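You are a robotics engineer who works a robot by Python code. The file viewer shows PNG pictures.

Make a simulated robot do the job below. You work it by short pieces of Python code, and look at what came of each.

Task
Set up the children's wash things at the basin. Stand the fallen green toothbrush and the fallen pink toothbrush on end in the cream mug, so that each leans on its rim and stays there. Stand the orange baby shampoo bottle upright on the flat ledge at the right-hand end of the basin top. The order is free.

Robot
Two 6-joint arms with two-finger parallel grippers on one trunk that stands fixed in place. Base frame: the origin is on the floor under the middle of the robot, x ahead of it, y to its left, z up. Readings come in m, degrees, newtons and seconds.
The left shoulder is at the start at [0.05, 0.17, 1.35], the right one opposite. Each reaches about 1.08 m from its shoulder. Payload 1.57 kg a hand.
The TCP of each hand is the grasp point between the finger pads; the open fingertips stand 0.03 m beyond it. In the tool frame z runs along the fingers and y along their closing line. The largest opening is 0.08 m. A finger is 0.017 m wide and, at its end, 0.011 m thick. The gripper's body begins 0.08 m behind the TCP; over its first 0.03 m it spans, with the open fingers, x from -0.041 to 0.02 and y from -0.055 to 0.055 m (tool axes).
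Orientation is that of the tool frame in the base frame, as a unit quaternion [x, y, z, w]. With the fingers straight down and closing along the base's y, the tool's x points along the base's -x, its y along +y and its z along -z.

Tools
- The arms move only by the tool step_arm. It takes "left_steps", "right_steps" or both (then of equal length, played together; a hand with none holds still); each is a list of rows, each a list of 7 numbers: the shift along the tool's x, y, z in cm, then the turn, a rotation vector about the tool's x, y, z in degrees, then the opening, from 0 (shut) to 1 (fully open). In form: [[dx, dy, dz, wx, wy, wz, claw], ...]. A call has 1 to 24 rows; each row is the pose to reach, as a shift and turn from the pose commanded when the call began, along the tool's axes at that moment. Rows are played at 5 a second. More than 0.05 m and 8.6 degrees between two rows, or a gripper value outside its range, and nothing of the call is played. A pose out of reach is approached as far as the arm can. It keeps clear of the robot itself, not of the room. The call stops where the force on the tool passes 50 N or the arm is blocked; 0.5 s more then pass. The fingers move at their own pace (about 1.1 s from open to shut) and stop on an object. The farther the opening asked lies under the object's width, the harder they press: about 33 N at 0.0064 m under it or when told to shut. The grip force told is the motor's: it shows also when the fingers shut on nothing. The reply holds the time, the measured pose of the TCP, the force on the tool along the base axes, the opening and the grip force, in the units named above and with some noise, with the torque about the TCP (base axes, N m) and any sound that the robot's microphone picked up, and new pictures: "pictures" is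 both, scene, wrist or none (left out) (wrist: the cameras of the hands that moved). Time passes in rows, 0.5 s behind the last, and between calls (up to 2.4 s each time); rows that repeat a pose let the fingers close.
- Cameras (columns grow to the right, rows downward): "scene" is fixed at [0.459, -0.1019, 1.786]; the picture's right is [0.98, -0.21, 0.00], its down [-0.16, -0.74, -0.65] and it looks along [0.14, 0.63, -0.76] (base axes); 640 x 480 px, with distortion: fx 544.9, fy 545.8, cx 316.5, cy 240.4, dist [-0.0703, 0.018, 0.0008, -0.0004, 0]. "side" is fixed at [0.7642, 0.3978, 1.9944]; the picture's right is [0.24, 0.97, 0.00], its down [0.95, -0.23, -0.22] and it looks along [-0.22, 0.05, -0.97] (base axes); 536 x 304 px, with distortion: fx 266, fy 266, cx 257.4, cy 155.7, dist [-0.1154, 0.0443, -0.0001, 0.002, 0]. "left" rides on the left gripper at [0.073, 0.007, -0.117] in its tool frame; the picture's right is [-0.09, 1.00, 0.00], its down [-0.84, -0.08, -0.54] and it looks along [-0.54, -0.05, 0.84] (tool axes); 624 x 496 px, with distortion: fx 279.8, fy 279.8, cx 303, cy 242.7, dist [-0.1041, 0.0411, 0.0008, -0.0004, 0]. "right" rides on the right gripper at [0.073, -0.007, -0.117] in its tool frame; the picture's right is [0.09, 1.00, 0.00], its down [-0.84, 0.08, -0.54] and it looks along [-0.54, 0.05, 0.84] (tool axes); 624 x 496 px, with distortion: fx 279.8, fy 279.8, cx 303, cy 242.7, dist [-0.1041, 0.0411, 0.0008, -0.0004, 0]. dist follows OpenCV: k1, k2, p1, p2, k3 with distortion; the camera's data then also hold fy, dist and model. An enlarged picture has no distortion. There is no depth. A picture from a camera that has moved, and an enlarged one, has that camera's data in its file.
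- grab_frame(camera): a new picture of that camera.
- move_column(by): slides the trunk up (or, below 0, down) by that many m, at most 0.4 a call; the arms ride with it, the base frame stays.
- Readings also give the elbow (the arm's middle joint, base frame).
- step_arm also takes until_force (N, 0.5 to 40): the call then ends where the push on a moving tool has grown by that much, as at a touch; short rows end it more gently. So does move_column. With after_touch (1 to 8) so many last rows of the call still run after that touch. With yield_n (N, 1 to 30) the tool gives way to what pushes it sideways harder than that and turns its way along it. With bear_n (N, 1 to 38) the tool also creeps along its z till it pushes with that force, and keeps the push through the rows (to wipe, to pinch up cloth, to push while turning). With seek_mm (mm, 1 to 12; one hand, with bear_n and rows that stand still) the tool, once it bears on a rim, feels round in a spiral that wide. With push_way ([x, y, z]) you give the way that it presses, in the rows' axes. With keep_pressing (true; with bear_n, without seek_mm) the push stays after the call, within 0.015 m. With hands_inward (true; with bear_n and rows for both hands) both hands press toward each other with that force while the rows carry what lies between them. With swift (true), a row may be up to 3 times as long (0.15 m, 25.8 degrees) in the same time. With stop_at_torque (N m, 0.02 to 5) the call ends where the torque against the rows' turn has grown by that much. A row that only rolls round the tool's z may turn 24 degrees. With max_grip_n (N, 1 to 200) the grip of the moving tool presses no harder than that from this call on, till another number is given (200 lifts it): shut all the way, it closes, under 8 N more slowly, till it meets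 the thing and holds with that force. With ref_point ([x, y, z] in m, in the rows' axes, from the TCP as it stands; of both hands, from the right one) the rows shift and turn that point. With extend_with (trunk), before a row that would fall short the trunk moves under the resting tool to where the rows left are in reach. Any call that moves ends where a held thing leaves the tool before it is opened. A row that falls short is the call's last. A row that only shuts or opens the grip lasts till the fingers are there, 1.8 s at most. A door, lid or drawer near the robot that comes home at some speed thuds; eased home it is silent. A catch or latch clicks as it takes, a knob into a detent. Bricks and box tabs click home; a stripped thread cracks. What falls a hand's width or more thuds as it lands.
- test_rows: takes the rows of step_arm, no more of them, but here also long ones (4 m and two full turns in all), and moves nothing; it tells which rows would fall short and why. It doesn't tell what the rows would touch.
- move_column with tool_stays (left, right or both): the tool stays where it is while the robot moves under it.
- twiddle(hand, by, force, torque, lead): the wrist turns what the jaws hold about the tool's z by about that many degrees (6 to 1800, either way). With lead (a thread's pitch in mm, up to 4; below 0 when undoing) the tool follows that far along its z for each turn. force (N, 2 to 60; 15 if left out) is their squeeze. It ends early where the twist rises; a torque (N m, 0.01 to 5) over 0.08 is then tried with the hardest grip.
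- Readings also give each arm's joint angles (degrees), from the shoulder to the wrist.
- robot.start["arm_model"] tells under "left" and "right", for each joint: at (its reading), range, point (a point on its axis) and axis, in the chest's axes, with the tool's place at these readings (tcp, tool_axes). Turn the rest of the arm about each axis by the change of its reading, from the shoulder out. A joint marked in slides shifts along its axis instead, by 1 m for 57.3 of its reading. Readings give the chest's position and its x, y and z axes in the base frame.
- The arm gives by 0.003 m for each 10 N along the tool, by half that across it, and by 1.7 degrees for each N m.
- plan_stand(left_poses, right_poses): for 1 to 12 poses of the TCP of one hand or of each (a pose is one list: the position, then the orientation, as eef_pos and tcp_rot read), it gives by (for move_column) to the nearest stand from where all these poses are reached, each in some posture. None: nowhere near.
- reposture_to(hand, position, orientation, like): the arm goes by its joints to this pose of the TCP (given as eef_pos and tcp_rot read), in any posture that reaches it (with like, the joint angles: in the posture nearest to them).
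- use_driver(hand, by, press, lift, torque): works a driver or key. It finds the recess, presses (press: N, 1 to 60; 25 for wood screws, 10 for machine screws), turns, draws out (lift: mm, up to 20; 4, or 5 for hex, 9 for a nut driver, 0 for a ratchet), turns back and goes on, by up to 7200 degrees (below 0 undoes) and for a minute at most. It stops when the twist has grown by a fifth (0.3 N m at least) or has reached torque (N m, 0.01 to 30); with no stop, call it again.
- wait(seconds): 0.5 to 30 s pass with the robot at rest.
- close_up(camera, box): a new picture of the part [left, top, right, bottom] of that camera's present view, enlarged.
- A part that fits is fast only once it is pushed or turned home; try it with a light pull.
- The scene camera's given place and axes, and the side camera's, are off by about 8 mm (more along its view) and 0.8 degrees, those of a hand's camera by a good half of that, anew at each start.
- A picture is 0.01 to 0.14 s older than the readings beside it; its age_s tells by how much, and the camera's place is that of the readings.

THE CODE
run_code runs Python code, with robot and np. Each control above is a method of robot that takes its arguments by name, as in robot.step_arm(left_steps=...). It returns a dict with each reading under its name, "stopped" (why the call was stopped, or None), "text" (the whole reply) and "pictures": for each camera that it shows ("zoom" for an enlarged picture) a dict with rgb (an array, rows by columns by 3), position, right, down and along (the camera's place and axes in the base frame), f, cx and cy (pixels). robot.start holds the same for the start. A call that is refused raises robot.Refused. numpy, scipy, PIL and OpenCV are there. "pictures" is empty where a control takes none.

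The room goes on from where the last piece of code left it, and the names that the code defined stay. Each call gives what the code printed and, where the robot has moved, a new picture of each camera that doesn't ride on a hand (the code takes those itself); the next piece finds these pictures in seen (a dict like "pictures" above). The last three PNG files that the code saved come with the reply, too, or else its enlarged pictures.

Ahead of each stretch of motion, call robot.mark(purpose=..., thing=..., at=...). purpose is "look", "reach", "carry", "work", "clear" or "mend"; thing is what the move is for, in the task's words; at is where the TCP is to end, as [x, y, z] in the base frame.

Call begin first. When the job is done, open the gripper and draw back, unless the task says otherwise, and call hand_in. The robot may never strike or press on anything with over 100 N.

Request:
begin()

```text
The code runs in /workdir/runs/start0.
time_s: 0.0
left_eef_pos: [0.206, 0.6376, 1.1293]
left_tcp_rot: [0.001, 1.0, -0.002, -0.001]
left_wrist_force: [0.1, -0.5, 0.3]
left_torque: [0.01, 0.02, 0.02]
left_width: 0.08
left_grip_force: 0.2
left_joint angles: [71.6, 0.0, 2.6, 2.6, 0.0, -90.0, -71.6]
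left_elbow: [0.1711, 0.5408, 1.3489]
right_eef_pos: [0.6545, 0.02, 1.1295]
right_tcp_rot: [0.0, 1.0, 0.0, 0.0]
right_wrist_force: [0.8, -0.7, 0.3]
right_torque: [0.06, 0.02, -0.01]
right_width: 0.0797
right_grip_force: 0.1
right_joint angles: [-17.4, 0.0, 5.8, 7.6, 0.0, -90.0, 17.4]
right_elbow: [0.559, -0.0108, 1.3516]
trunk travel left (down, up): [-0.855, 0.115]
chest position: [0.0004, 0.0011, 1.3487]
chest axes: [[1.0, 0.0, 0.0], [0.0, 1.0, -0.0009], [0.0, 0.0009, 1.0]]
at 0 s; pictures: scene, side
```

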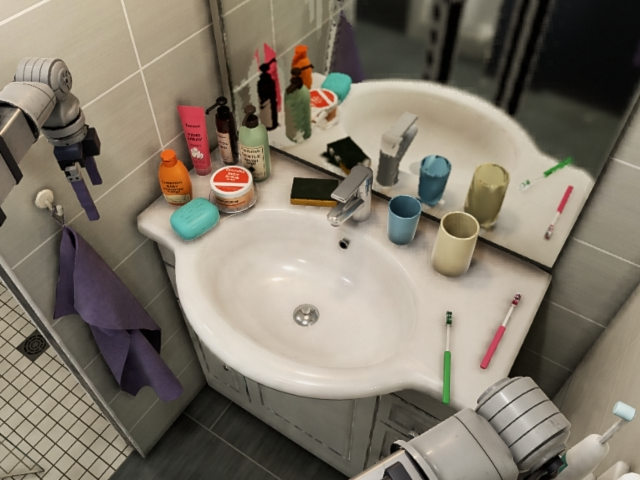

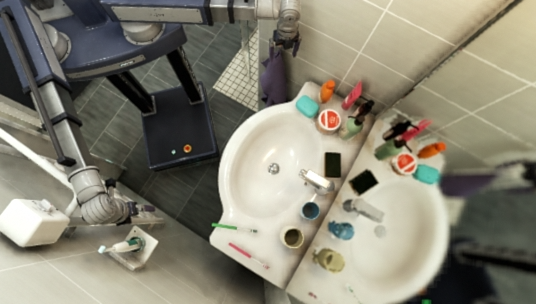

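```python
from PIL import Image
import cv2, json
print(robot.start.keys())
for k,v in robot.start['pictures'].items():
    print(k,{a:b for a,b in v.items() if a!='rgb'})
print(robot.start['arm_model'])
def save(p,n,s=1):
    im=Image.fromarray(np.asarray(p['rgb']).astype('uint8'))
    if s!=1: im=im.resize((int(im.width*s),int(im.height*s)),Image.LANCZOS)
    im.save(n)
L0=robot.grab_frame(camera='left'); R0=robot.grab_frame(camera='right')
print(L0['text']); print(R0['text'])
save(L0['pictures']['left'],'l0.png',1.5); save(R0['pictures']['right'],'r0.png',1.5)
save(robot.start['pictures']['scene'],'s0.png',2)
```

```text
dict_keys(['stopped', 'text', 'time_s', 'left_eef_pos', 'left_tcp_rot', 'left_wrist_force', 'left_torque', 'left_width', 'left_grip_force', 'left_joint angles', 'left_elbow', 'right_eef_pos', 'right_tcp_rot', 'right_wrist_force', 'right_torque', 'right_width', 'right_grip_force', 'right_joint angles', 'right_elbow', 'trunk travel left (down, up)', 'chest position', 'chest axes', 'pictures', 'arm_model'])
scene {'position': array([ 0.459 , -0.1019,  1.786 ]), 'right': array([ 0.977 , -0.2134,  0.    ]), 'down': array([-0.1625, -0.7443, -0.6477]), 'along': array([ 0.1382,  0.6328, -0.7619]), 'f': 544.9, 'cx': 316.5, 'cy': 240.4, 'fy': 545.8, 'dist': array([-0.0703,  0.018 ,  0.0008, -0.0004,  0.    ]), 'model': 'radial', 'age_s': 0.03}
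right {'position': array([0.5817, 0.0127, 1.2462]), 'right': array([-0.0921,  0.9957, -0.0016]), 'down': array([0.8369, 0.0784, 0.5417]), 'along': array([ 0.5395,  0.0486, -0.8405]), 'f': 279.8, 'cx': 303.0, 'cy': 242.7, 'fy': 279.8, 'dist': array([-0.1041,  0.0411,  0.0008, -0.0004,  0.    ]), 'model': 'radial', 'age_s': 0.04}
left {'position': array([0.1321, 0.6434, 1.2451]), 'right': array([ 0.0913,  0.9959, -0.0017]), 'down': array([ 0.8365, -0.0757,  0.5428]), 'along': array([ 0.5404, -0.051 , -0.8399]), 'f': 279.8, 'cx': 303.0, 'cy': 242.7, 'fy': 279.8, 'dist': array([-0.1041,  0.0411,  0.0008, -0.0004,  0.    ]), 'model': 'radial', 'age_s': 0.043}
side {'position': array([0.7642, 0.3978, 1.9944]), 'right': array([0.2365, 0.9716, 0.    ]), 'down': array([ 0.9469, -0.2305, -0.2242]), 'along': array([-0.2178,  0.053 , -0.9745]), 'f': 266.0, 'cx': 257.4, 'cy': 155.7, 'fy': 266.0, 'dist': array([-1.154e-01,  4.430e-02, -1.000e-04,  2.000e-03,  0.000e+00]), 'model': 'radial', 'age_s': 0.038}
{'left': {'at': [71.62, 0.0, 2.64, 2.6, 0.0, -90.01, -71.62], 'range': [[-107.0, 107.0], [0.0, 0.0], [0.0, 14.0], [0.0, 14.0], [-164.0, 164.0], [-115.0, 115.0], [-172.0, 172.0]], 'point': [[0.05, 0.1689, -0.1092], [0.05, 0.1688, 0.0008], [0.1528, 0.4782, 0.0011], [0.1734, 0.5402, 0.0012], [0.1734, 0.5402, 0.0012], [0.205, 0.6351, 0.0013], [0.205, 0.6352, -0.0637]], 'axis': [[0.0, -0.0009, 1.0], [0.0, 0.0, 0.0], [0.3154, 0.949, 0.0009], [0.3154, 0.949, 0.0009], [-0.3154, -0.949, -0.0009], [0.949, -0.3154, -0.0003], [0.0001, -0.0008, 1.0]], 'slides': [False, False, True, True, False, False, False], 'tcp': [0.2049, 0.6353, -0.2187], 'tool_axes': [[-1.0, 0.0, 0.0001], [0.0, 1.0, 0.0008], [-0.0001, 0.0008, -1.0]]}, 'right': {'at': [-17.38, 0.0, 5.82, 7.57, 0.0, -90.0, 17.38], 'range': [[-107.0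, 107.0], [0.0, 0.0], [0.0, 14.0], [0.0, 14.0], [-164.0, 164.0], [-115.0, 115.0], [-172.0, 172.0]], 'point': [[0.05, -0.1711, -0.1095], [0.05, -0.1712, 0.0005], [0.4142, -0.0572, 0.0006], [0.5595, -0.0117, 0.0007], [0.5595, -0.0117, 0.0007], [0.6549, 0.0181, 0.0007], [0.6549, 0.0182, -0.0643]], 'axis': [[0.0, 0.0009, -1.0], [0.0, 0.0, 0.0], [0.9543, 0.2987, 0.0003], [0.9543, 0.2987, 0.0003], [0.9543, 0.2987, 0.0003], [0.2987, -0.9543, -0.0008], [0.0, 0.0008, -1.0]], 'slides': [False, False, True, True, False, False, False], 'tcp': [0.6549, 0.0183, -0.2193], 'tool_axes': [[-1.0, 0.0, 0.0], [0.0, 1.0, 0.0008], [0.0, 0.0008, -1.0]]}}
taken
taken
at 0 s; pictures: l0.png, r0.png, s0.png
```

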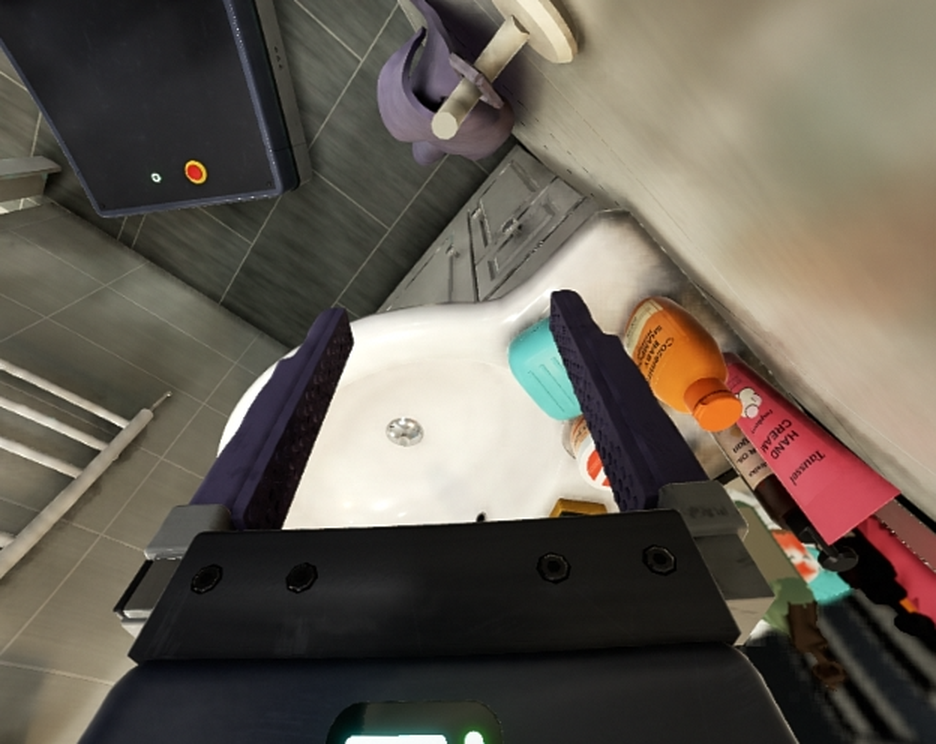

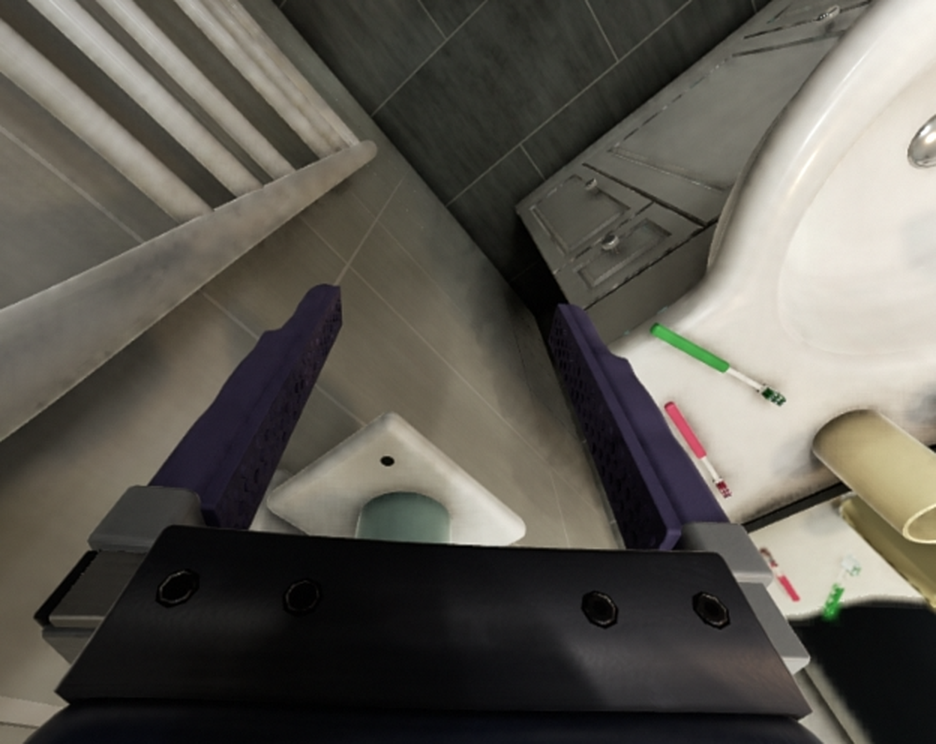

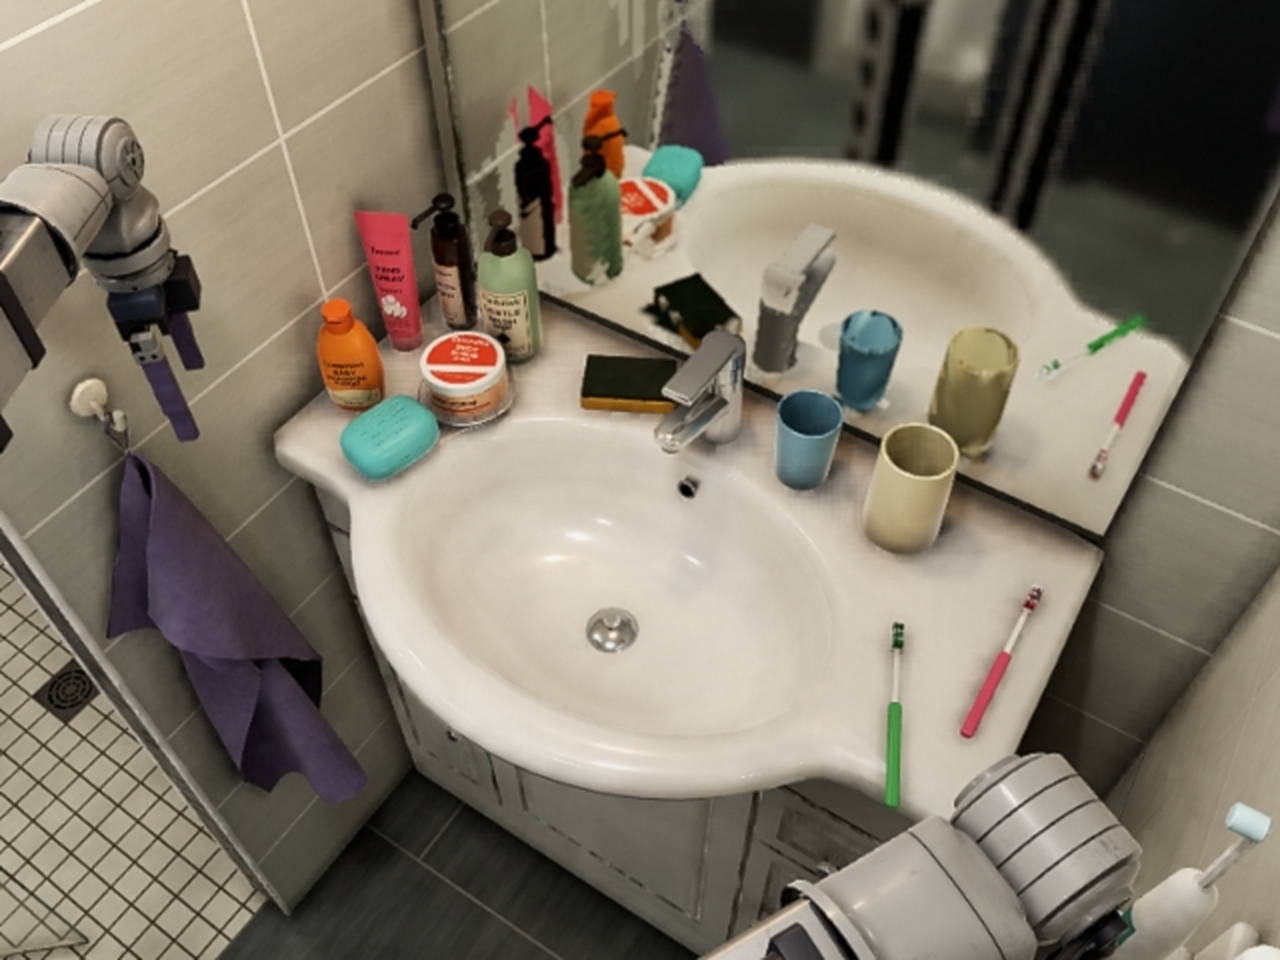

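```python
def zoom(cam,box,n,s=1):
    r=robot.close_up(camera=cam,box=box); p=r['pictures']['zoom']; save(p,n,s); return p
Z1=zoom('scene',[400,190,560,410],'z1.png')
Z2=zoom('scene',[130,90,290,250],'z2.png')
Z3=zoom('side',[190,60,400,300],'z3.png')
for z in (Z1,Z2,Z3): print({a:(b if a!='rgb' else b.shape) for a,b in z.items()})
```

```text
{'position': array([ 0.459 , -0.1019,  1.786 ]), 'right': array([ 0.977 , -0.2134,  0.    ]), 'down': array([-0.1625, -0.7443, -0.6477]), 'along': array([ 0.1382,  0.6328, -0.7619]), 'f': 1168.6, 'cx': -36.3, 'cy': 109.7, 'age_s': 0.03, 'rgb': (480, 640, 3)}
{'position': array([ 0.459 , -0.1019,  1.786 ]), 'right': array([ 0.977 , -0.2134,  0.    ]), 'down': array([-0.1625, -0.7443, -0.6477]), 'along': array([ 0.1382,  0.6328, -0.7619]), 'f': 1616.1, 'cx': 639.4, 'cy': 451.4, 'age_s': 0.03, 'rgb': (480, 640, 3)}
{'position': array([0.7642, 0.3978, 1.9944]), 'right': array([0.2365, 0.9716, 0.    ]), 'down': array([ 0.9469, -0.2305, -0.2242]), 'along': array([-0.2178,  0.053 , -0.9745]), 'f': 322.9, 'cx': 219.3, 'cy': 121.0, 'age_s': 0.038, 'rgb': (306, 536, 3)}
at 0 s; pictures: z1.png, z2.png, z3.png
```

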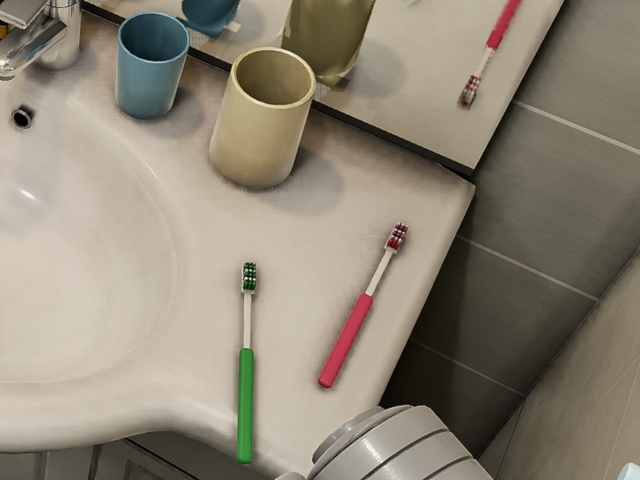

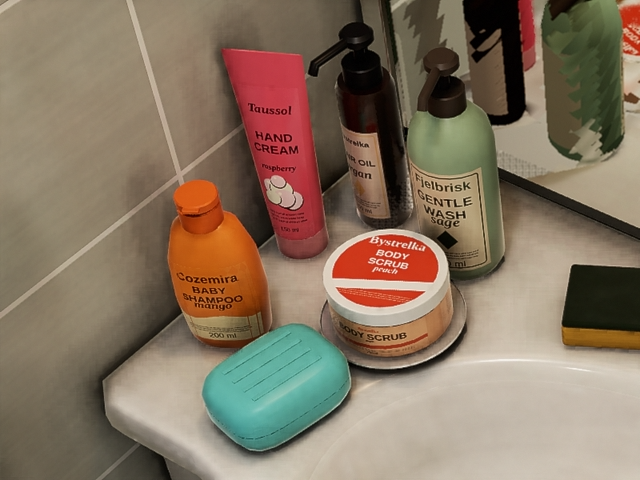

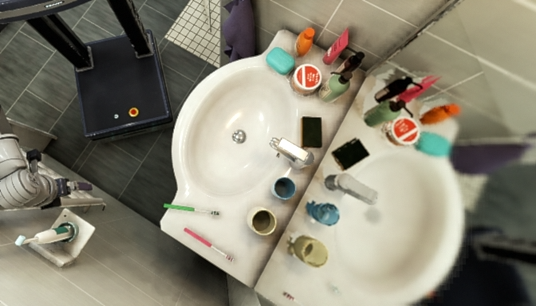

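```python
Z4=zoom('side',[200,205,325,276],'z4.png',2)
Z5=zoom('right',[410,190,624,380],'z5.png',2)
Z6=zoom('scene',[400,200,545,410],'z6.png',2)
for z in (Z4,Z5,Z6): print({a:(b if a!='rgb' else b.shape) for a,b in z.items()})
```

```text
{'position': array([0.7642, 0.3978, 1.9944]), 'right': array([0.2365, 0.9716, 0.    ]), 'down': array([ 0.9469, -0.2305, -0.2242]), 'along': array([-0.2178,  0.053 , -0.9745]), 'f': 1095.7, 'cx': 246.9, 'cy': -204.1, 'age_s': 0.038, 'rgb': (306, 536, 3)}
{'position': array([0.5817, 0.0127, 1.2462]), 'right': array([-0.0921,  0.9957, -0.0016]), 'down': array([0.8369, 0.0784, 0.5417]), 'along': array([ 0.5395,  0.0486, -0.8405]), 'f': 685.4, 'cx': -221.4, 'cy': 138.8, 'age_s': 0.04, 'rgb': (497, 624, 3)}
{'position': array([ 0.459 , -0.1019,  1.786 ]), 'right': array([ 0.977 , -0.2134,  0.    ]), 'down': array([-0.1625, -0.7443, -0.6477]), 'along': array([ 0.1382,  0.6328, -0.7619]), 'f': 1226.2, 'cx': -36.3, 'cy': 92.0, 'age_s': 0.03, 'rgb': (480, 640, 3)}
at 0 s; pictures: z4.png, z5.png, z6.png
```

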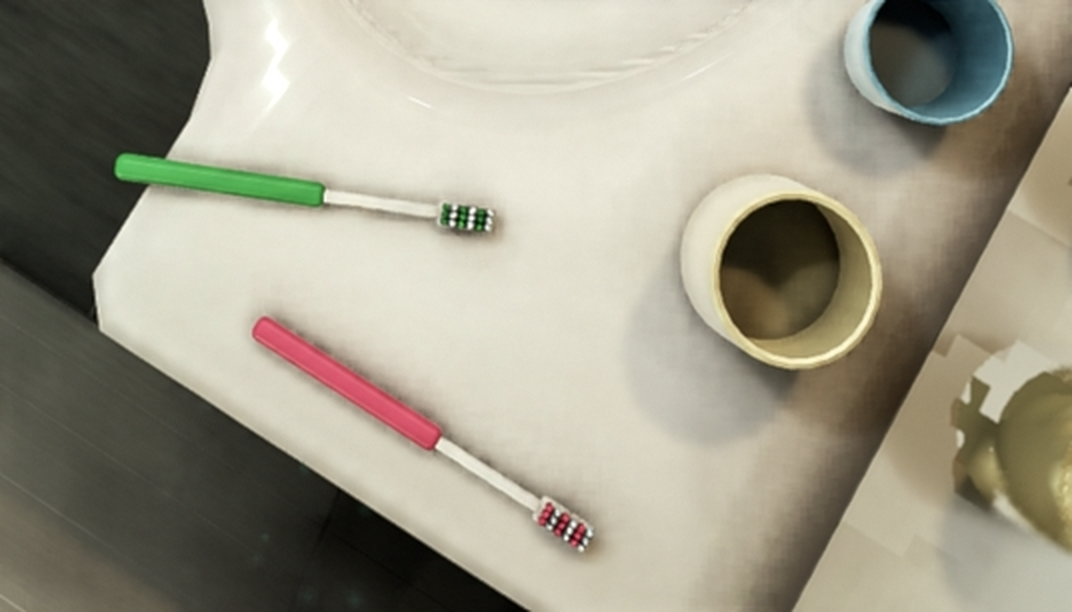

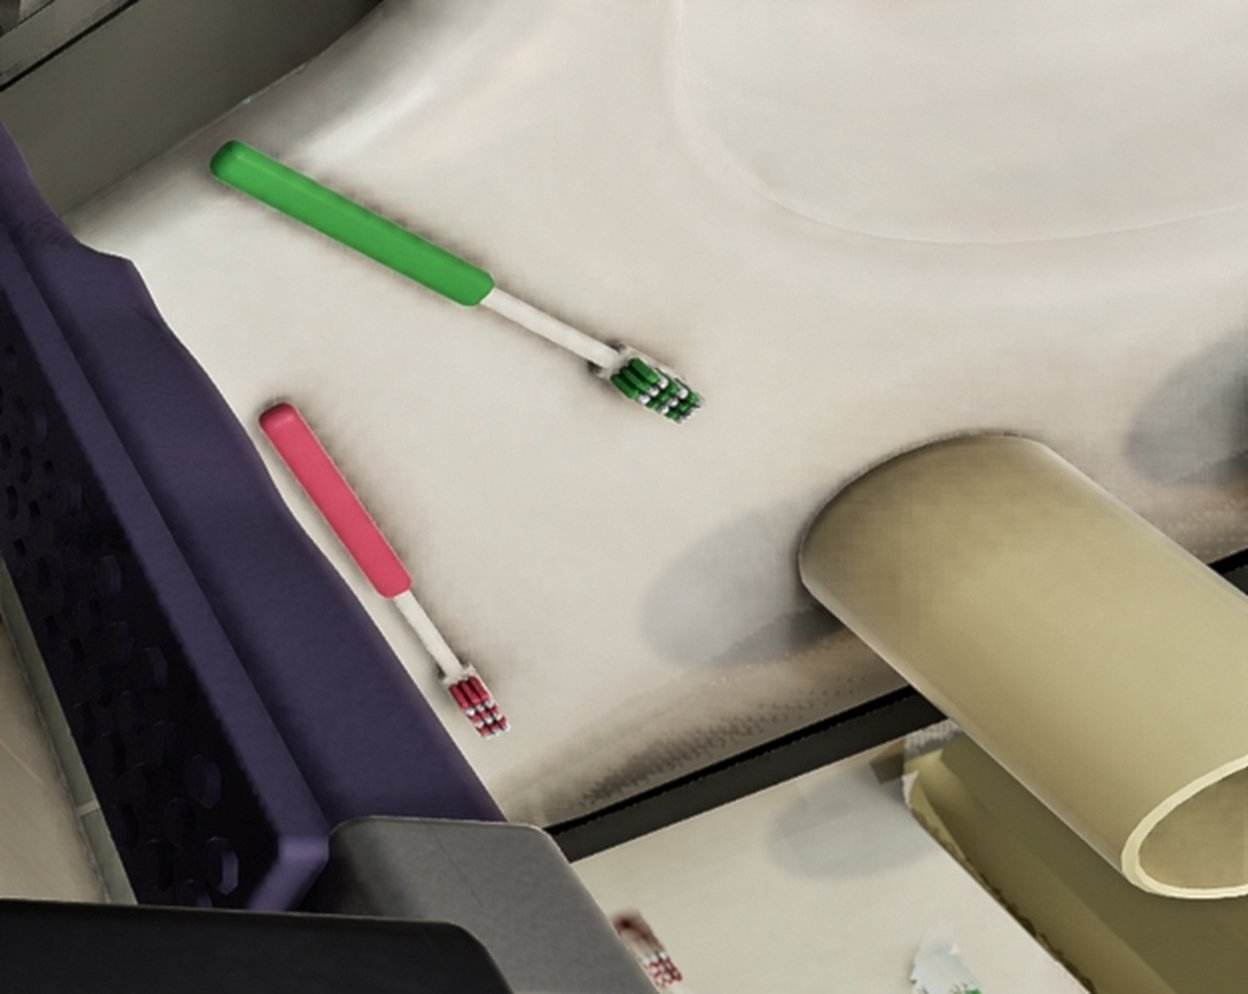

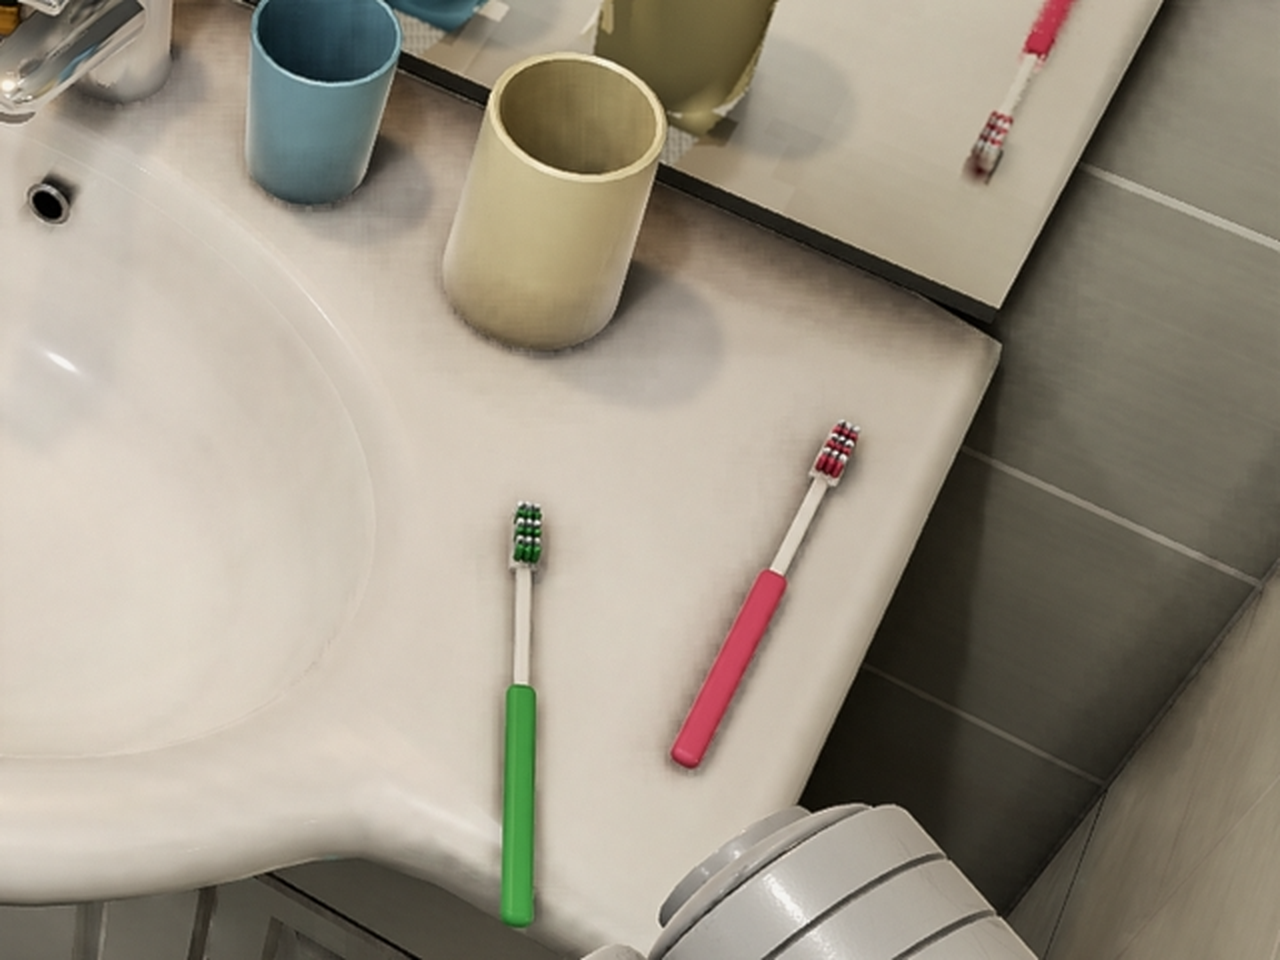

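```python
Z7=zoom('side',[270,70,390,138],'z7.png',2)
Z8=zoom('left',[320,125,560,345],'z8.png',2)
Z9=zoom('scene',[125,125,275,245],'z9.png',2)
for z in (Z7,Z8,Z9): print({a:(b if a!='rgb' else b.shape) for a,b in z.items()})
```

```text
{'position': array([0.7642, 0.3978, 1.9944]), 'right': array([0.2365, 0.9716, 0.    ]), 'down': array([ 0.9469, -0.2305, -0.2242]), 'along': array([-0.2178,  0.053 , -0.9745]), 'f': 1144.3, 'cx': -54.3, 'cy': 382.3, 'age_s': 0.038, 'rgb': (306, 536, 3)}
{'position': array([0.1321, 0.6434, 1.2451]), 'right': array([ 0.0913,  0.9959, -0.0017]), 'down': array([ 0.8365, -0.0757,  0.5428]), 'along': array([ 0.5404, -0.051 , -0.8399]), 'f': 589.9, 'cx': 3.4, 'cy': 266.5, 'age_s': 0.043, 'rgb': (497, 624, 3)}
{'position': array([ 0.459 , -0.1019,  1.786 ]), 'right': array([ 0.977 , -0.2134,  0.    ]), 'down': array([-0.1625, -0.7443, -0.6477]), 'along': array([ 0.1382,  0.6328, -0.7619]), 'f': 2157.0, 'cx': 785.4, 'cy': 461.6, 'age_s': 0.03, 'rgb': (480, 640, 3)}
at 0 s; pictures: z7.png, z8.png, z9.png
```

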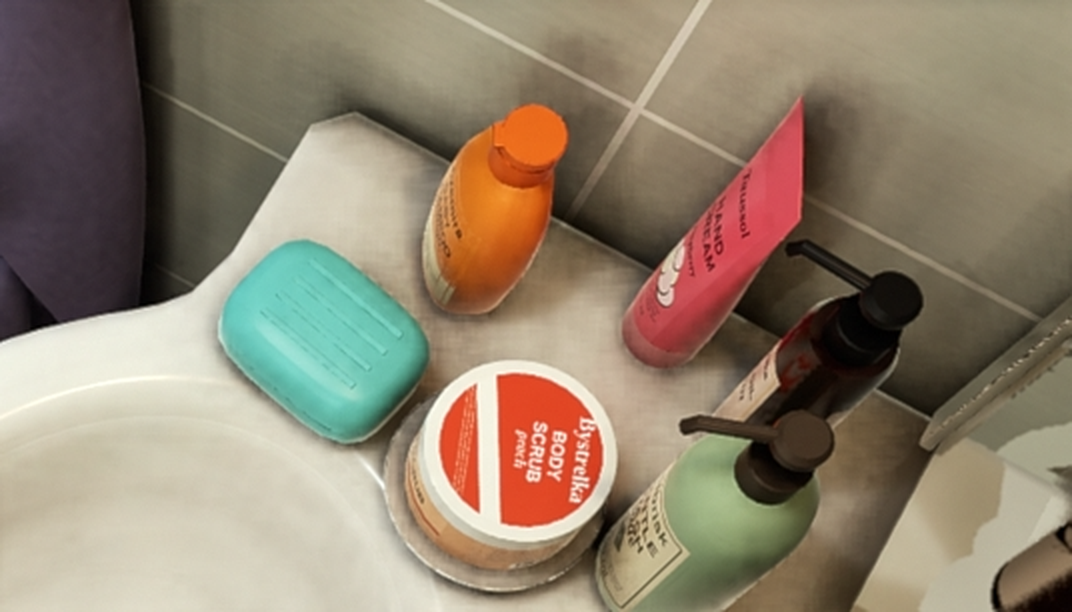

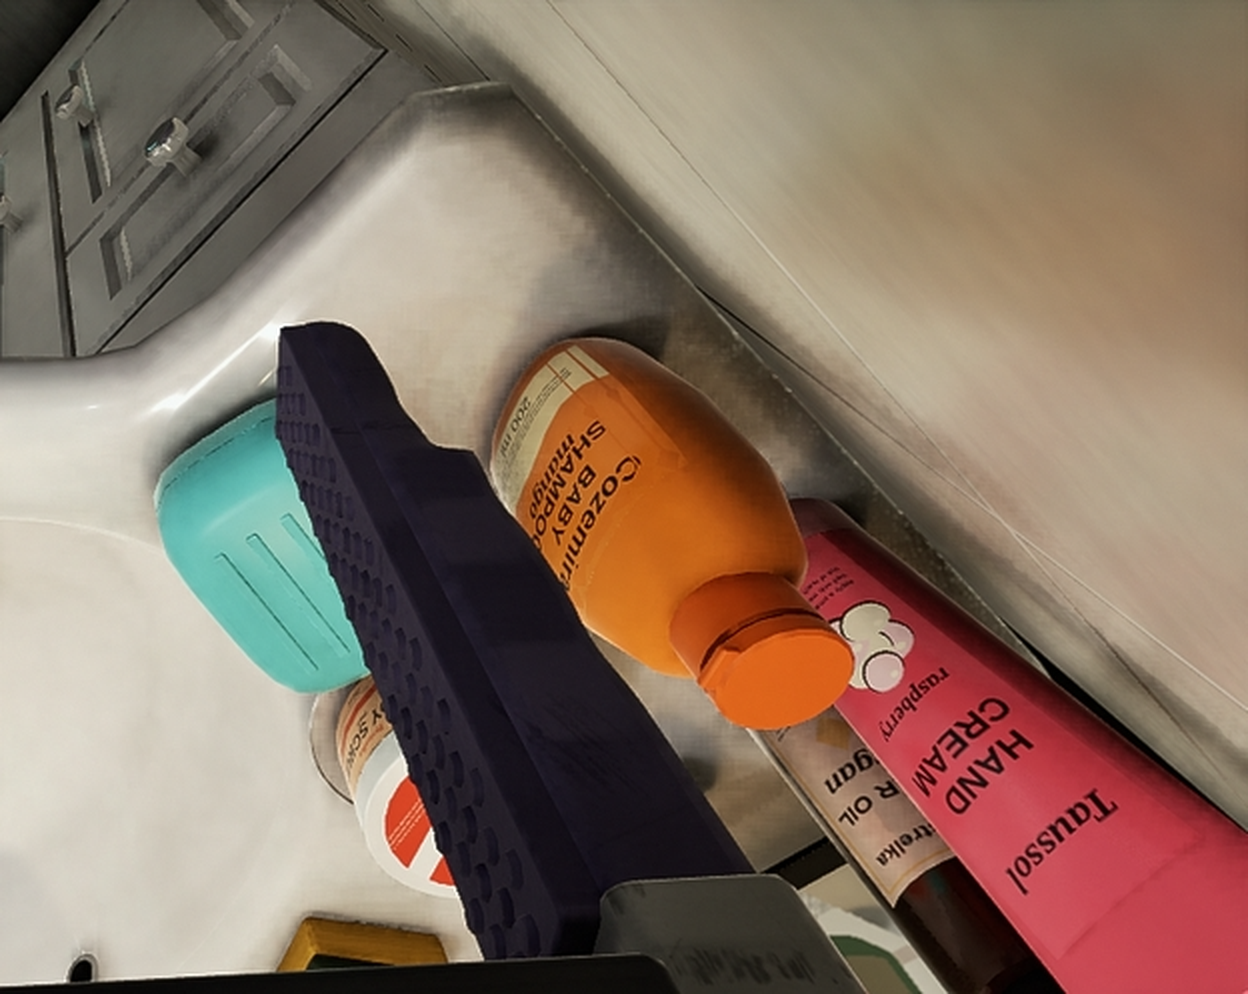

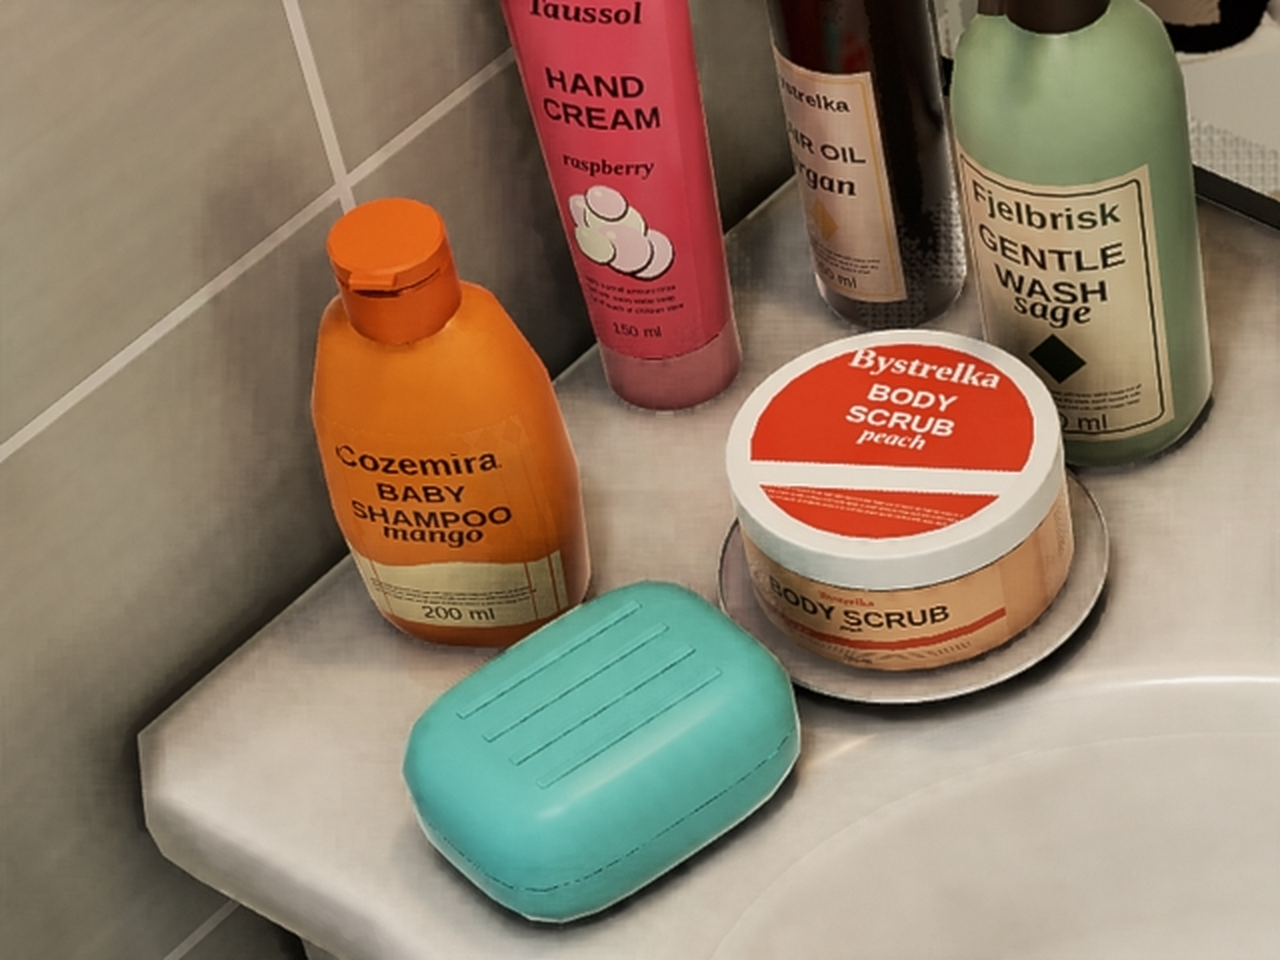

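```python
Z10=zoom('scene',[10,110,150,240],'z10.png',2)
Z11=zoom('side',[230,0,360,110],'z11.png',2)
Z12=zoom('side',[0,130,200,290],'z12.png',2)
for z in (Z10,Z11,Z12): print({a:(b if a!='rgb' else b.shape) for a,b in z.items() if a in('f','cx','cy','rgb')})
```

```text
{'f': 1963.4, 'cx': 1187.7, 'cy': 481.4, 'rgb': (480, 640, 3)}
{'f': 693.0, 'cx': 165.3, 'cy': 425.8, 'rgb': (306, 536, 3)}
{'f': 469.2, 'cx': 533.4, 'cy': 49.0, 'rgb': (306, 536, 3)}
at 0 s; pictures: z10.png, z11.png, z12.png
```

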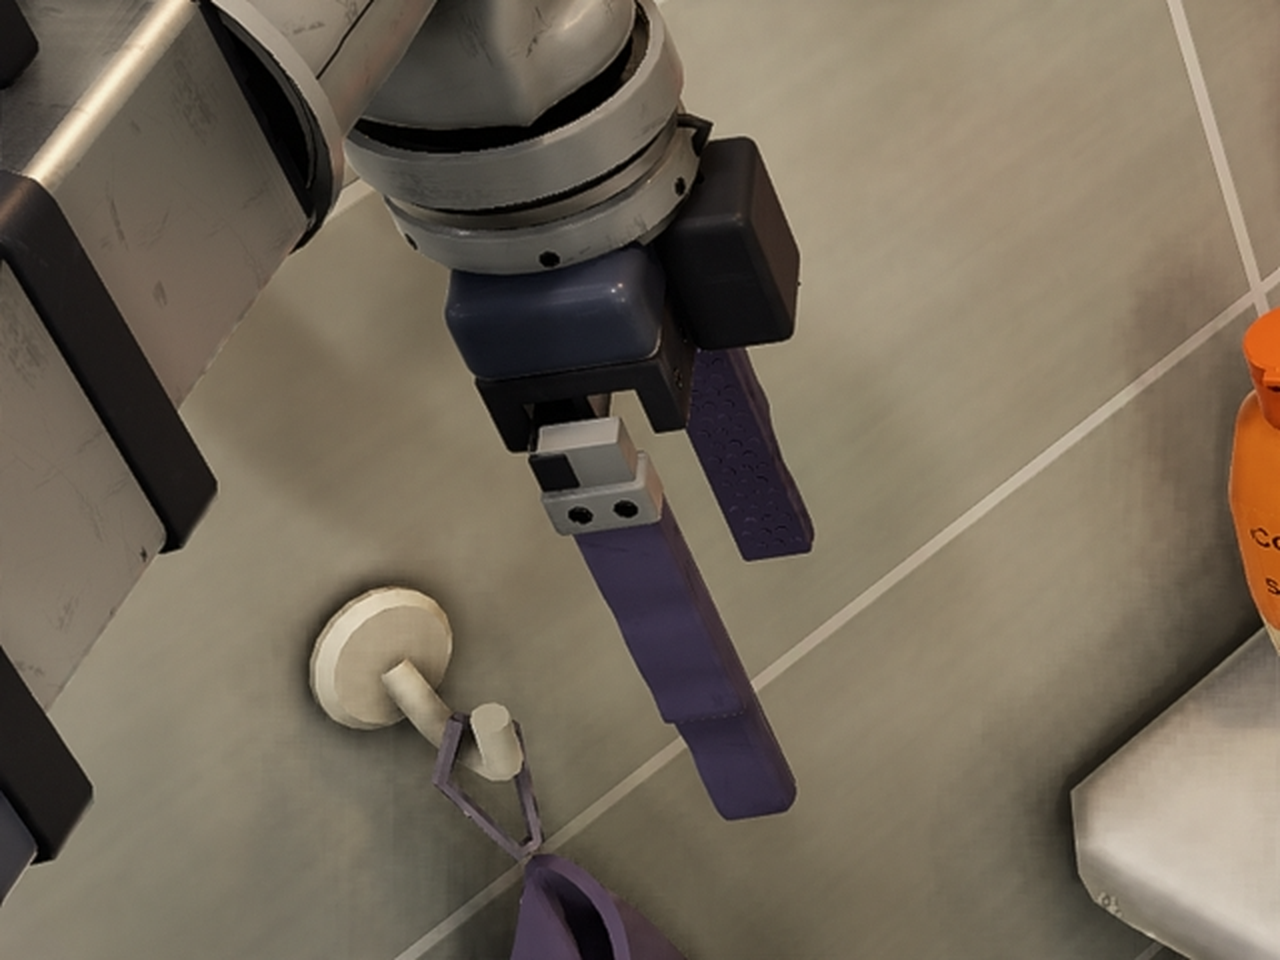

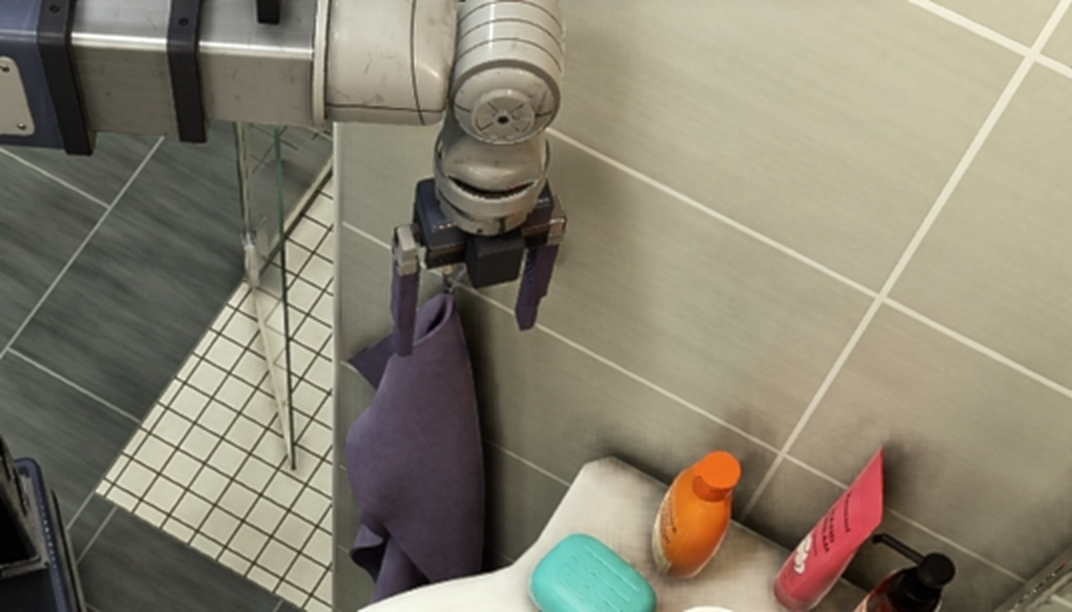

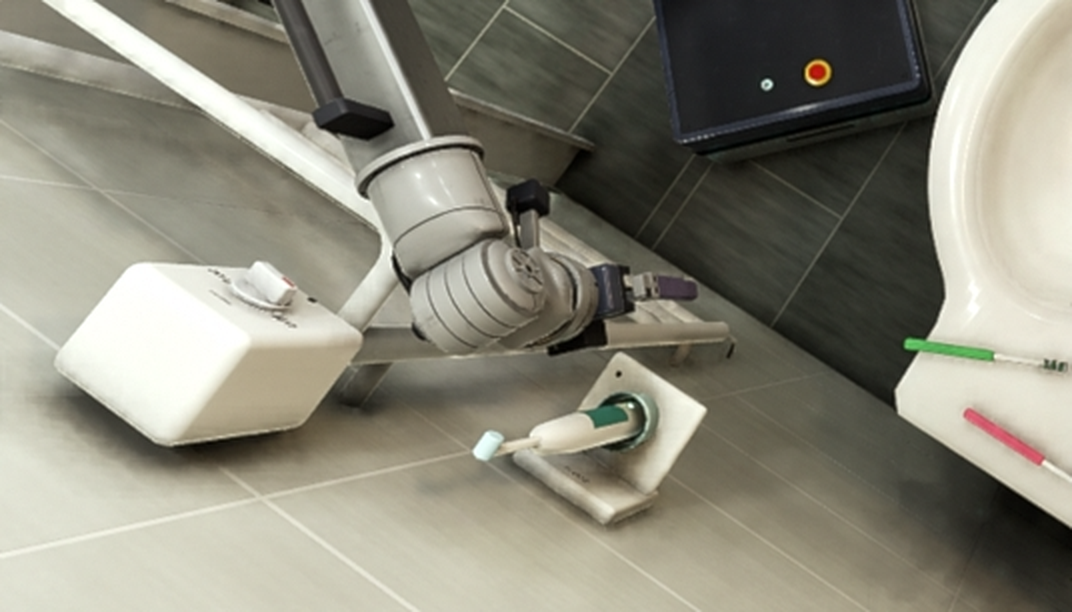

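```python
from scipy.spatial.transform import Rotation as Rot
from scipy.optimize import least_squares
np.set_printoptions(precision=4,suppress=True,linewidth=160)
P0=robot.start['pictures']
def camR(p): 
    M=np.stack([p['right'],p['down'],p['along']],1); u,s,vt=np.linalg.svd(M); return u@vt
def norm_pt(p,uv,s=2):
    u=(uv[0]+.5)/s-.5; v=(uv[1]+.5)/s-.5
    if 'dist' in p:
        K=np.array([[p['f'],0,p['cx']],[0,p['fy'],p['cy']],[0,0,1]])
        return cv2.undistortPointsIter(np.array([[[u,v]]],float),K,np.array(p['dist']),None,None,(3,100,1e-9))[0,0]
    return np.array([(u-p['cx'])/p['f'],(v-p['cy'])/p['f']])
obs=[] # name, cam, pic, uv, scale
def add(n,*a):
    for cam,p,uv,*s in a: obs.append((n,cam,p,uv,s[0] if s else 2))
add('g_end',('side',Z4,(116,167)),('right',Z5,(218,156)),('scene',Z6,(517,921)))
add('g_j',('side',Z4,(324,196)),('right',Z5,(488,295)),('scene',Z6,(521,686)))
add('g_h',('side',Z4,(438,210)),('right',Z5,(612,360)),('scene',Z6,(524,570)))
add('p_end',('side',Z4,(257,327)),('right',Z5,(274,410)),('scene',Z6,(684,764)))
add('p_j',('side',Z4,(438,442)),('right',Z5,(400,594)),('scene',Z6,(776,572)))
add('p_h',('side',Z4,(537,504)),('right',Z5,(455,672)),('scene',Z6,(821,482)))
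add('g_tip',('side',Z4,(494,220)),('right',Z5,(693,411)),('scene',Z6,(529,505)))
add('p_tip',('side',Z4,(586,540)),('right',Z5,(498,732)),('scene',Z6,(849,425)))
add('mug',('side',Z4,(797,279)),('scene',Z6,(577,118)))
add('cap',('side',Z7,(535,135)),('left',Z8,(786,679)),('scene',Z9,(385,236)))
add('cornerA',('side',Z7,(355,112)),('left',Z8,(508,84)),('scene',Z9,(139,735)))
add('soap4',('side',Z7,(277,298)),('left',Z8,(218,555)),('scene',Z9,(539,784)))
add('soap3',('side',Z7,(290,288)),('left',Z8,(250,536)),('scene',Z9,(511,761)))
add('tileX',('side',Z7,(637,108)),('scene',Z9,(341,184)))
add('tileX2',('side',Z11,(881,297)),('scene',P0['scene'],(281,138)))
add('drain',('side',P0['side'],(273.5,168),1),('scene',P0['scene'],(612,629)),('left',L0['pictures']['left'],(404,431),1.5))
add('hooktip',('scene',Z10,(490,716)),('left',L0['pictures']['left'],(444,126),1.5))
add('estop',('side',Z12,(818,72)),('left',L0['pictures']['left'],(195,172),1.5))
add('holderled',('side',Z12,(618,374)),('right',R0['pictures']['right'],(388,461),1.5))
add('holder_c1',('side',Z12,(620,353)),('right',R0['pictures']['right'],(388,414),1.5))
add('holder_c2',('side',Z12,(705,409)),('right',R0['pictures']['right'],(524,528),1.5))
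add('etb_head',('side',Z12,(488,445)),('scene',P0['scene'],(1248,822)))
add('tube_top_r',('side',Z7,(801,218)),('scene',Z2,(303,55),1))
add('tube_top_l',('side',Z7,(801,97)),('scene',Z2,(222,49),1))
add('Lf+',('side',Z11,(521,329)),('scene',Z10,(778,556)))
add('Lf-',('side',Z11,(404,353)),('scene',Z10,(760,812)))
known={}
Rl=Rot.from_quat(robot.start['left_tcp_rot']).as_matrix(); pl=np.array(robot.start['left_eef_pos'])
known['Lf+']=pl+Rl@[0,0.0405,0.03]; known['Lf-']=pl+Rl@[0,-0.047,0.03]
cams=['scene','side','left','right']; names=list(dict.fromkeys(o[0] for o in obs))
corr={c:np.zeros(6) for c in cams}
def campose(cam,p,c=None):
    c=corr[cam] if c is None else c
    R=camR(p); return np.array(p['position'])+R@c[:3], R@Rot.from_rotvec(c[3:]).as_matrix()
def ray(cam,p,uv,s=2):
    o,R=campose(cam,p); d=R@np.append(norm_pt(p,uv,s),1); return o,d/np.linalg.norm(d)
def tri(rs):
    A=sum(np.eye(3)-np.outer(d,d) for o,d in rs); b=sum((np.eye(3)-np.outer(d,d))@o for o,d in rs)
    x=np.linalg.solve(A,b); return x,[round(1000*float(np.linalg.norm(np.cross(x-o,d))),1) for o,d in rs]
def onz(cam,p,uv,z,s=2):
    o,d=ray(cam,p,uv,s); return o+d*(z-o[2])/d[2]
def proj(cam,p,X,s=2):
    o,R=campose(cam,p); q=(np.atleast_2d(X)-o)@R
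    if 'dist' in p:
        K=np.array([[p['f'],0,p['cx']],[0,p['fy'],p['cy']],[0,0,1]])
        uv=cv2.projectPoints(q,np.zeros(3),np.zeros(3),K,np.array(p['dist']))[0][:,0]
    else: uv=q[:,:2]/q[:,2:]*p['f']+[p['cx'],p['cy']]
    return (uv+.5)*s-.5
def BA():
    global corr,names,PT
    names=list(dict.fromkeys(o[0] for o in obs))
    X0=[tri([ray(c,p,uv,s) for n,c,p,uv,s in obs if n==m])[0] if sum(o[0]==m for o in obs)>1 else known[m] for m in names]
    nps=[norm_pt(p,uv,s) for n,c,p,uv,s in obs]
    def res(x):
        C=x[:24].reshape(4,6); X=x[24:].reshape(-1,3); r=[]
        for i,c in enumerate(cams):
            k=1 if i<2 else .55
            r+=list(C[i,:3]/(np.array([.005,.005,.008])*k))+list(C[i,3:]/(np.radians(.5)*k))
        for (n,c,p,uv,s),q0 in zip(obs,nps):
            o,R=campose(c,p,C[cams.index(c)]); q=R.T@(X[names.index(n)]-o)
            sig=np.hypot(.0008/q[2],0.7/p['f'])
            r+=list((q[:2]/q[2]-q0)/sig)
        for n,v in known.items(): r+=list((X[names.index(n)]-v)/.0015)
        return np.array(r)
    sol=least_squares(res,np.concatenate([np.zeros(24),np.ravel(X0)]),loss='soft_l1',f_scale=2)
    corr={c:sol.x[6*i:6*i+6] for i,c in enumerate(cams)}
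    PT=dict(zip(names,sol.x[24:].reshape(-1,3)))
    cov=np.sqrt(np.diag(np.linalg.inv(sol.jac.T@sol.jac)))[24:].reshape(-1,3)
    for c in cams: print(c,corr[c][:3]*1000,np.degrees(corr[c][3:]))
    for i,m in enumerate(names):
        rs=[ray(c,p,uv,s) for n,c,p,uv,s in obs if n==m]
        print(m,PT[m],[round(1000*float(np.linalg.norm(np.cross(PT[m]-o,d))),1) for o,d in rs],(cov[i]*1000).round(1))
BA()
```

```text
scene [ 1.9278  1.0099 -6.8303] [-0.4651 -0.7293  0.1068]
side [-3.1252 -1.509   3.4202] [0.3819 0.1278 0.3181]
left [ 3.9795  0.4055 -4.0563] [-0.1218 -0.06    0.1569]
right [ 2.9132  1.7887 -0.9592] [-0.0771  0.099   0.045 ]
g_end [0.7427 0.2153 0.9107] [0.4, 0.8, 1.6] [2.8 2.5 4.3]
g_j [0.7792 0.3085 0.9123] [0.5, 0.2, 0.4] [2.8 2.5 4. ]
g_h [0.7995 0.3591 0.9104] [0.4, 0.2, 0.2] [2.9 2.6 4. ]
p_end [0.8296 0.2644 0.9088] [0.5, 0.6, 0.2] [3.1 2.6 4.2]
p_j [0.8995 0.3349 0.9127] [0.1, 0.2, 0.3] [3.4 2.8 4.2]
p_h [0.9371 0.3726 0.9111] [0.1, 0.1, 0.1] [3.6 2.8 4.2]
g_tip [0.8096 0.3838 0.9195] [0.3, 0.2, 0.5] [2.9 2.6 4. ]
p_tip [0.9554 0.3909 0.9217] [0.2, 0.2, 0.1] [3.6 2.9 4.2]
mug [0.8595 0.5047 1.016 ] [0.6, 0.6] [2.9 2.7 3.8]
cap [0.3249 0.8104 1.0366] [1.1, 0.6, 0.2] [1.5 2.3 2.4]
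cornerA [0.2223 0.7851 0.8904] [1.0, 1.4, 1.9] [1.7 2.5 3.4]
soap4 [0.3405 0.6938 0.9452] [5.1, 0.8, 1.5] [1.6 2.2 2.8]
soap3 [0.3342 0.7033 0.9451] [2.6, 0.7, 1.1] [1.5 2.1 2.7]
tileX [0.3081 0.8749 1.004 ] [0.2, 0.2] [1.8 2.9 3.2]
tileX2 [0.3093 0.8744 1.2046] [0.1, 0.2] [2.1 3.1 3.2]
drain [0.5574 0.5288 0.7673] [3.8, 1.9, 1.3] [2.5 2.6 4.6]
hooktip [0.1367 0.6428 1.0934] [0.8, 0.7] [1.6 2.  2.3]
estop [0.1993 0.0488 0.2569] [3.1, 1.4] [ 4.3  5.7 13. ]
holderled [0.7094 0.     1.1272] [0.6, 0.3] [3.3 2.8 3.8]
holder_c1 [ 0.6915 -0.0007  1.1187] [0.4, 0.2] [3.2 2.8 4.2]
holder_c2 [0.7575 0.0666 1.1203] [0.3, 0.1] [3.2 2.7 3.4]
etb_head [0.7468 0.0139 1.3501] [0.5, 0.3] [3.1 2.9 3.7]
tube_top_r [0.4141 0.8866 1.0859] [1.2, 1.0] [1.8 2.9 3. ]
tube_top_l [0.3582 0.9064 1.0857] [0.1, 0.1] [1.8 2.9 3. ]
Lf+ [0.206  0.6776 1.0991] [4.1, 1.0] [1.2 1.3 1.3]
Lf- [0.2057 0.5895 1.0987] [2.6, 0.8] [1.2 1.3 1.3]
at 0 s; pictures: none, as the robot has not moved
```

```python
def ortho(cam,p,z,x0=0.1,x1=1.15,y0=-0.1,y1=1.15,res=0.00125):
    xs=np.arange(x0,x1,res); ys=np.arange(y1,y0,-res)
    XX,YY=np.meshgrid(xs,ys); uv=proj(cam,p,np.stack([XX.ravel(),YY.ravel(),np.full(XX.size,z)],1),1).astype('float32')
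    im=cv2.remap(np.asarray(p['rgb']).astype('uint8'),uv[:,0].reshape(XX.shape),uv[:,1].reshape(XX.shape),cv2.INTER_CUBIC)
    for x in np.arange(np.ceil(x0*10)/10,x1,.1):
        c=int((x-x0)/res); cv2.line(im,(c,0),(c,im.shape[0]),(0,0,255),1); cv2.putText(im,'%.1f'%x,(c+2,14),0,.5,(255,255,0),1)
    for y in np.arange(np.ceil(y0*10)/10,y1,.1):
        r=int((y1-y)/res); cv2.line(im,(0,r),(im.shape[1],r),(0,0,255),1); cv2.putText(im,'%.1f'%y,(2,r-2),0,.5,(255,255,0),1)
    return im
Image.fromarray(ortho('scene',P0['scene'],0.905)).save('o1.png')
Z13=zoom('scene',[470,340,640,480],'z13.png',2)
save(P0['side'],'side0.png',3)
for n,uv in dict(mir_r=(998,322),mir_l=(410,72),back_r=(1000,345),edge_r=(803,803),front=(370,858),front2=(560,945)).items(): print(n,onz('scene',Z6,uv,0.9))
for n,uv in dict(c1=(93,276),c2=(102,331),e=(525,608),f=(210,55),m1=(795,608),m2=(1065,95)).items(): print(n,onz('side',Z4,uv,0.9))
for uv in [(713,280),(882,280),(797,191),(797,368)]: print('rim',onz('side',Z4,uv,1.016)-PT['mug'])
for uv in [(720,280),(874,280)]: print('rim in',onz('side',Z4,uv,1.016)-PT['mug'])
for uv in [(487,105),(667,128),(572,54),(585,182)]: print('rim',np.linalg.norm(onz('scene',Z6,uv,1.016)-PT['mug']))
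```

```text
mir_r [1.0574 0.4408 0.9   ]
mir_l [0.8502 0.6428 0.9   ]
back_r [1.0521 0.4288 0.9   ]
edge_r [0.8721 0.2428 0.9   ]
front [0.7004 0.2567 0.9   ]
front2 [0.7588 0.2087 0.9   ]
c1 [0.7891 0.1923 0.9   ]
c2 [0.8145 0.1914 0.9   ]
e [0.981 0.356 0.9  ]
f [0.7018 0.2683 0.9   ]
m1 [1.0112 0.4769 0.9   ]
m2 [0.8209 0.667  0.9   ]
rim [-0.0078 -0.0351  0.    ]
rim [0.0096 0.0347 0.    ]
rim [-0.0343  0.0096  0.    ]
rim [ 0.0351 -0.0101  0.    ]
rim in [-0.0071 -0.0322  0.    ]
rim in [0.0088 0.0314 0.    ]
rim 0.037937149823947254
rim 0.036458279874909405
rim 0.03695043612556251
rim 0.034990859000298774
at 0 s; pictures: o1.png, z13.png, side0.png
```

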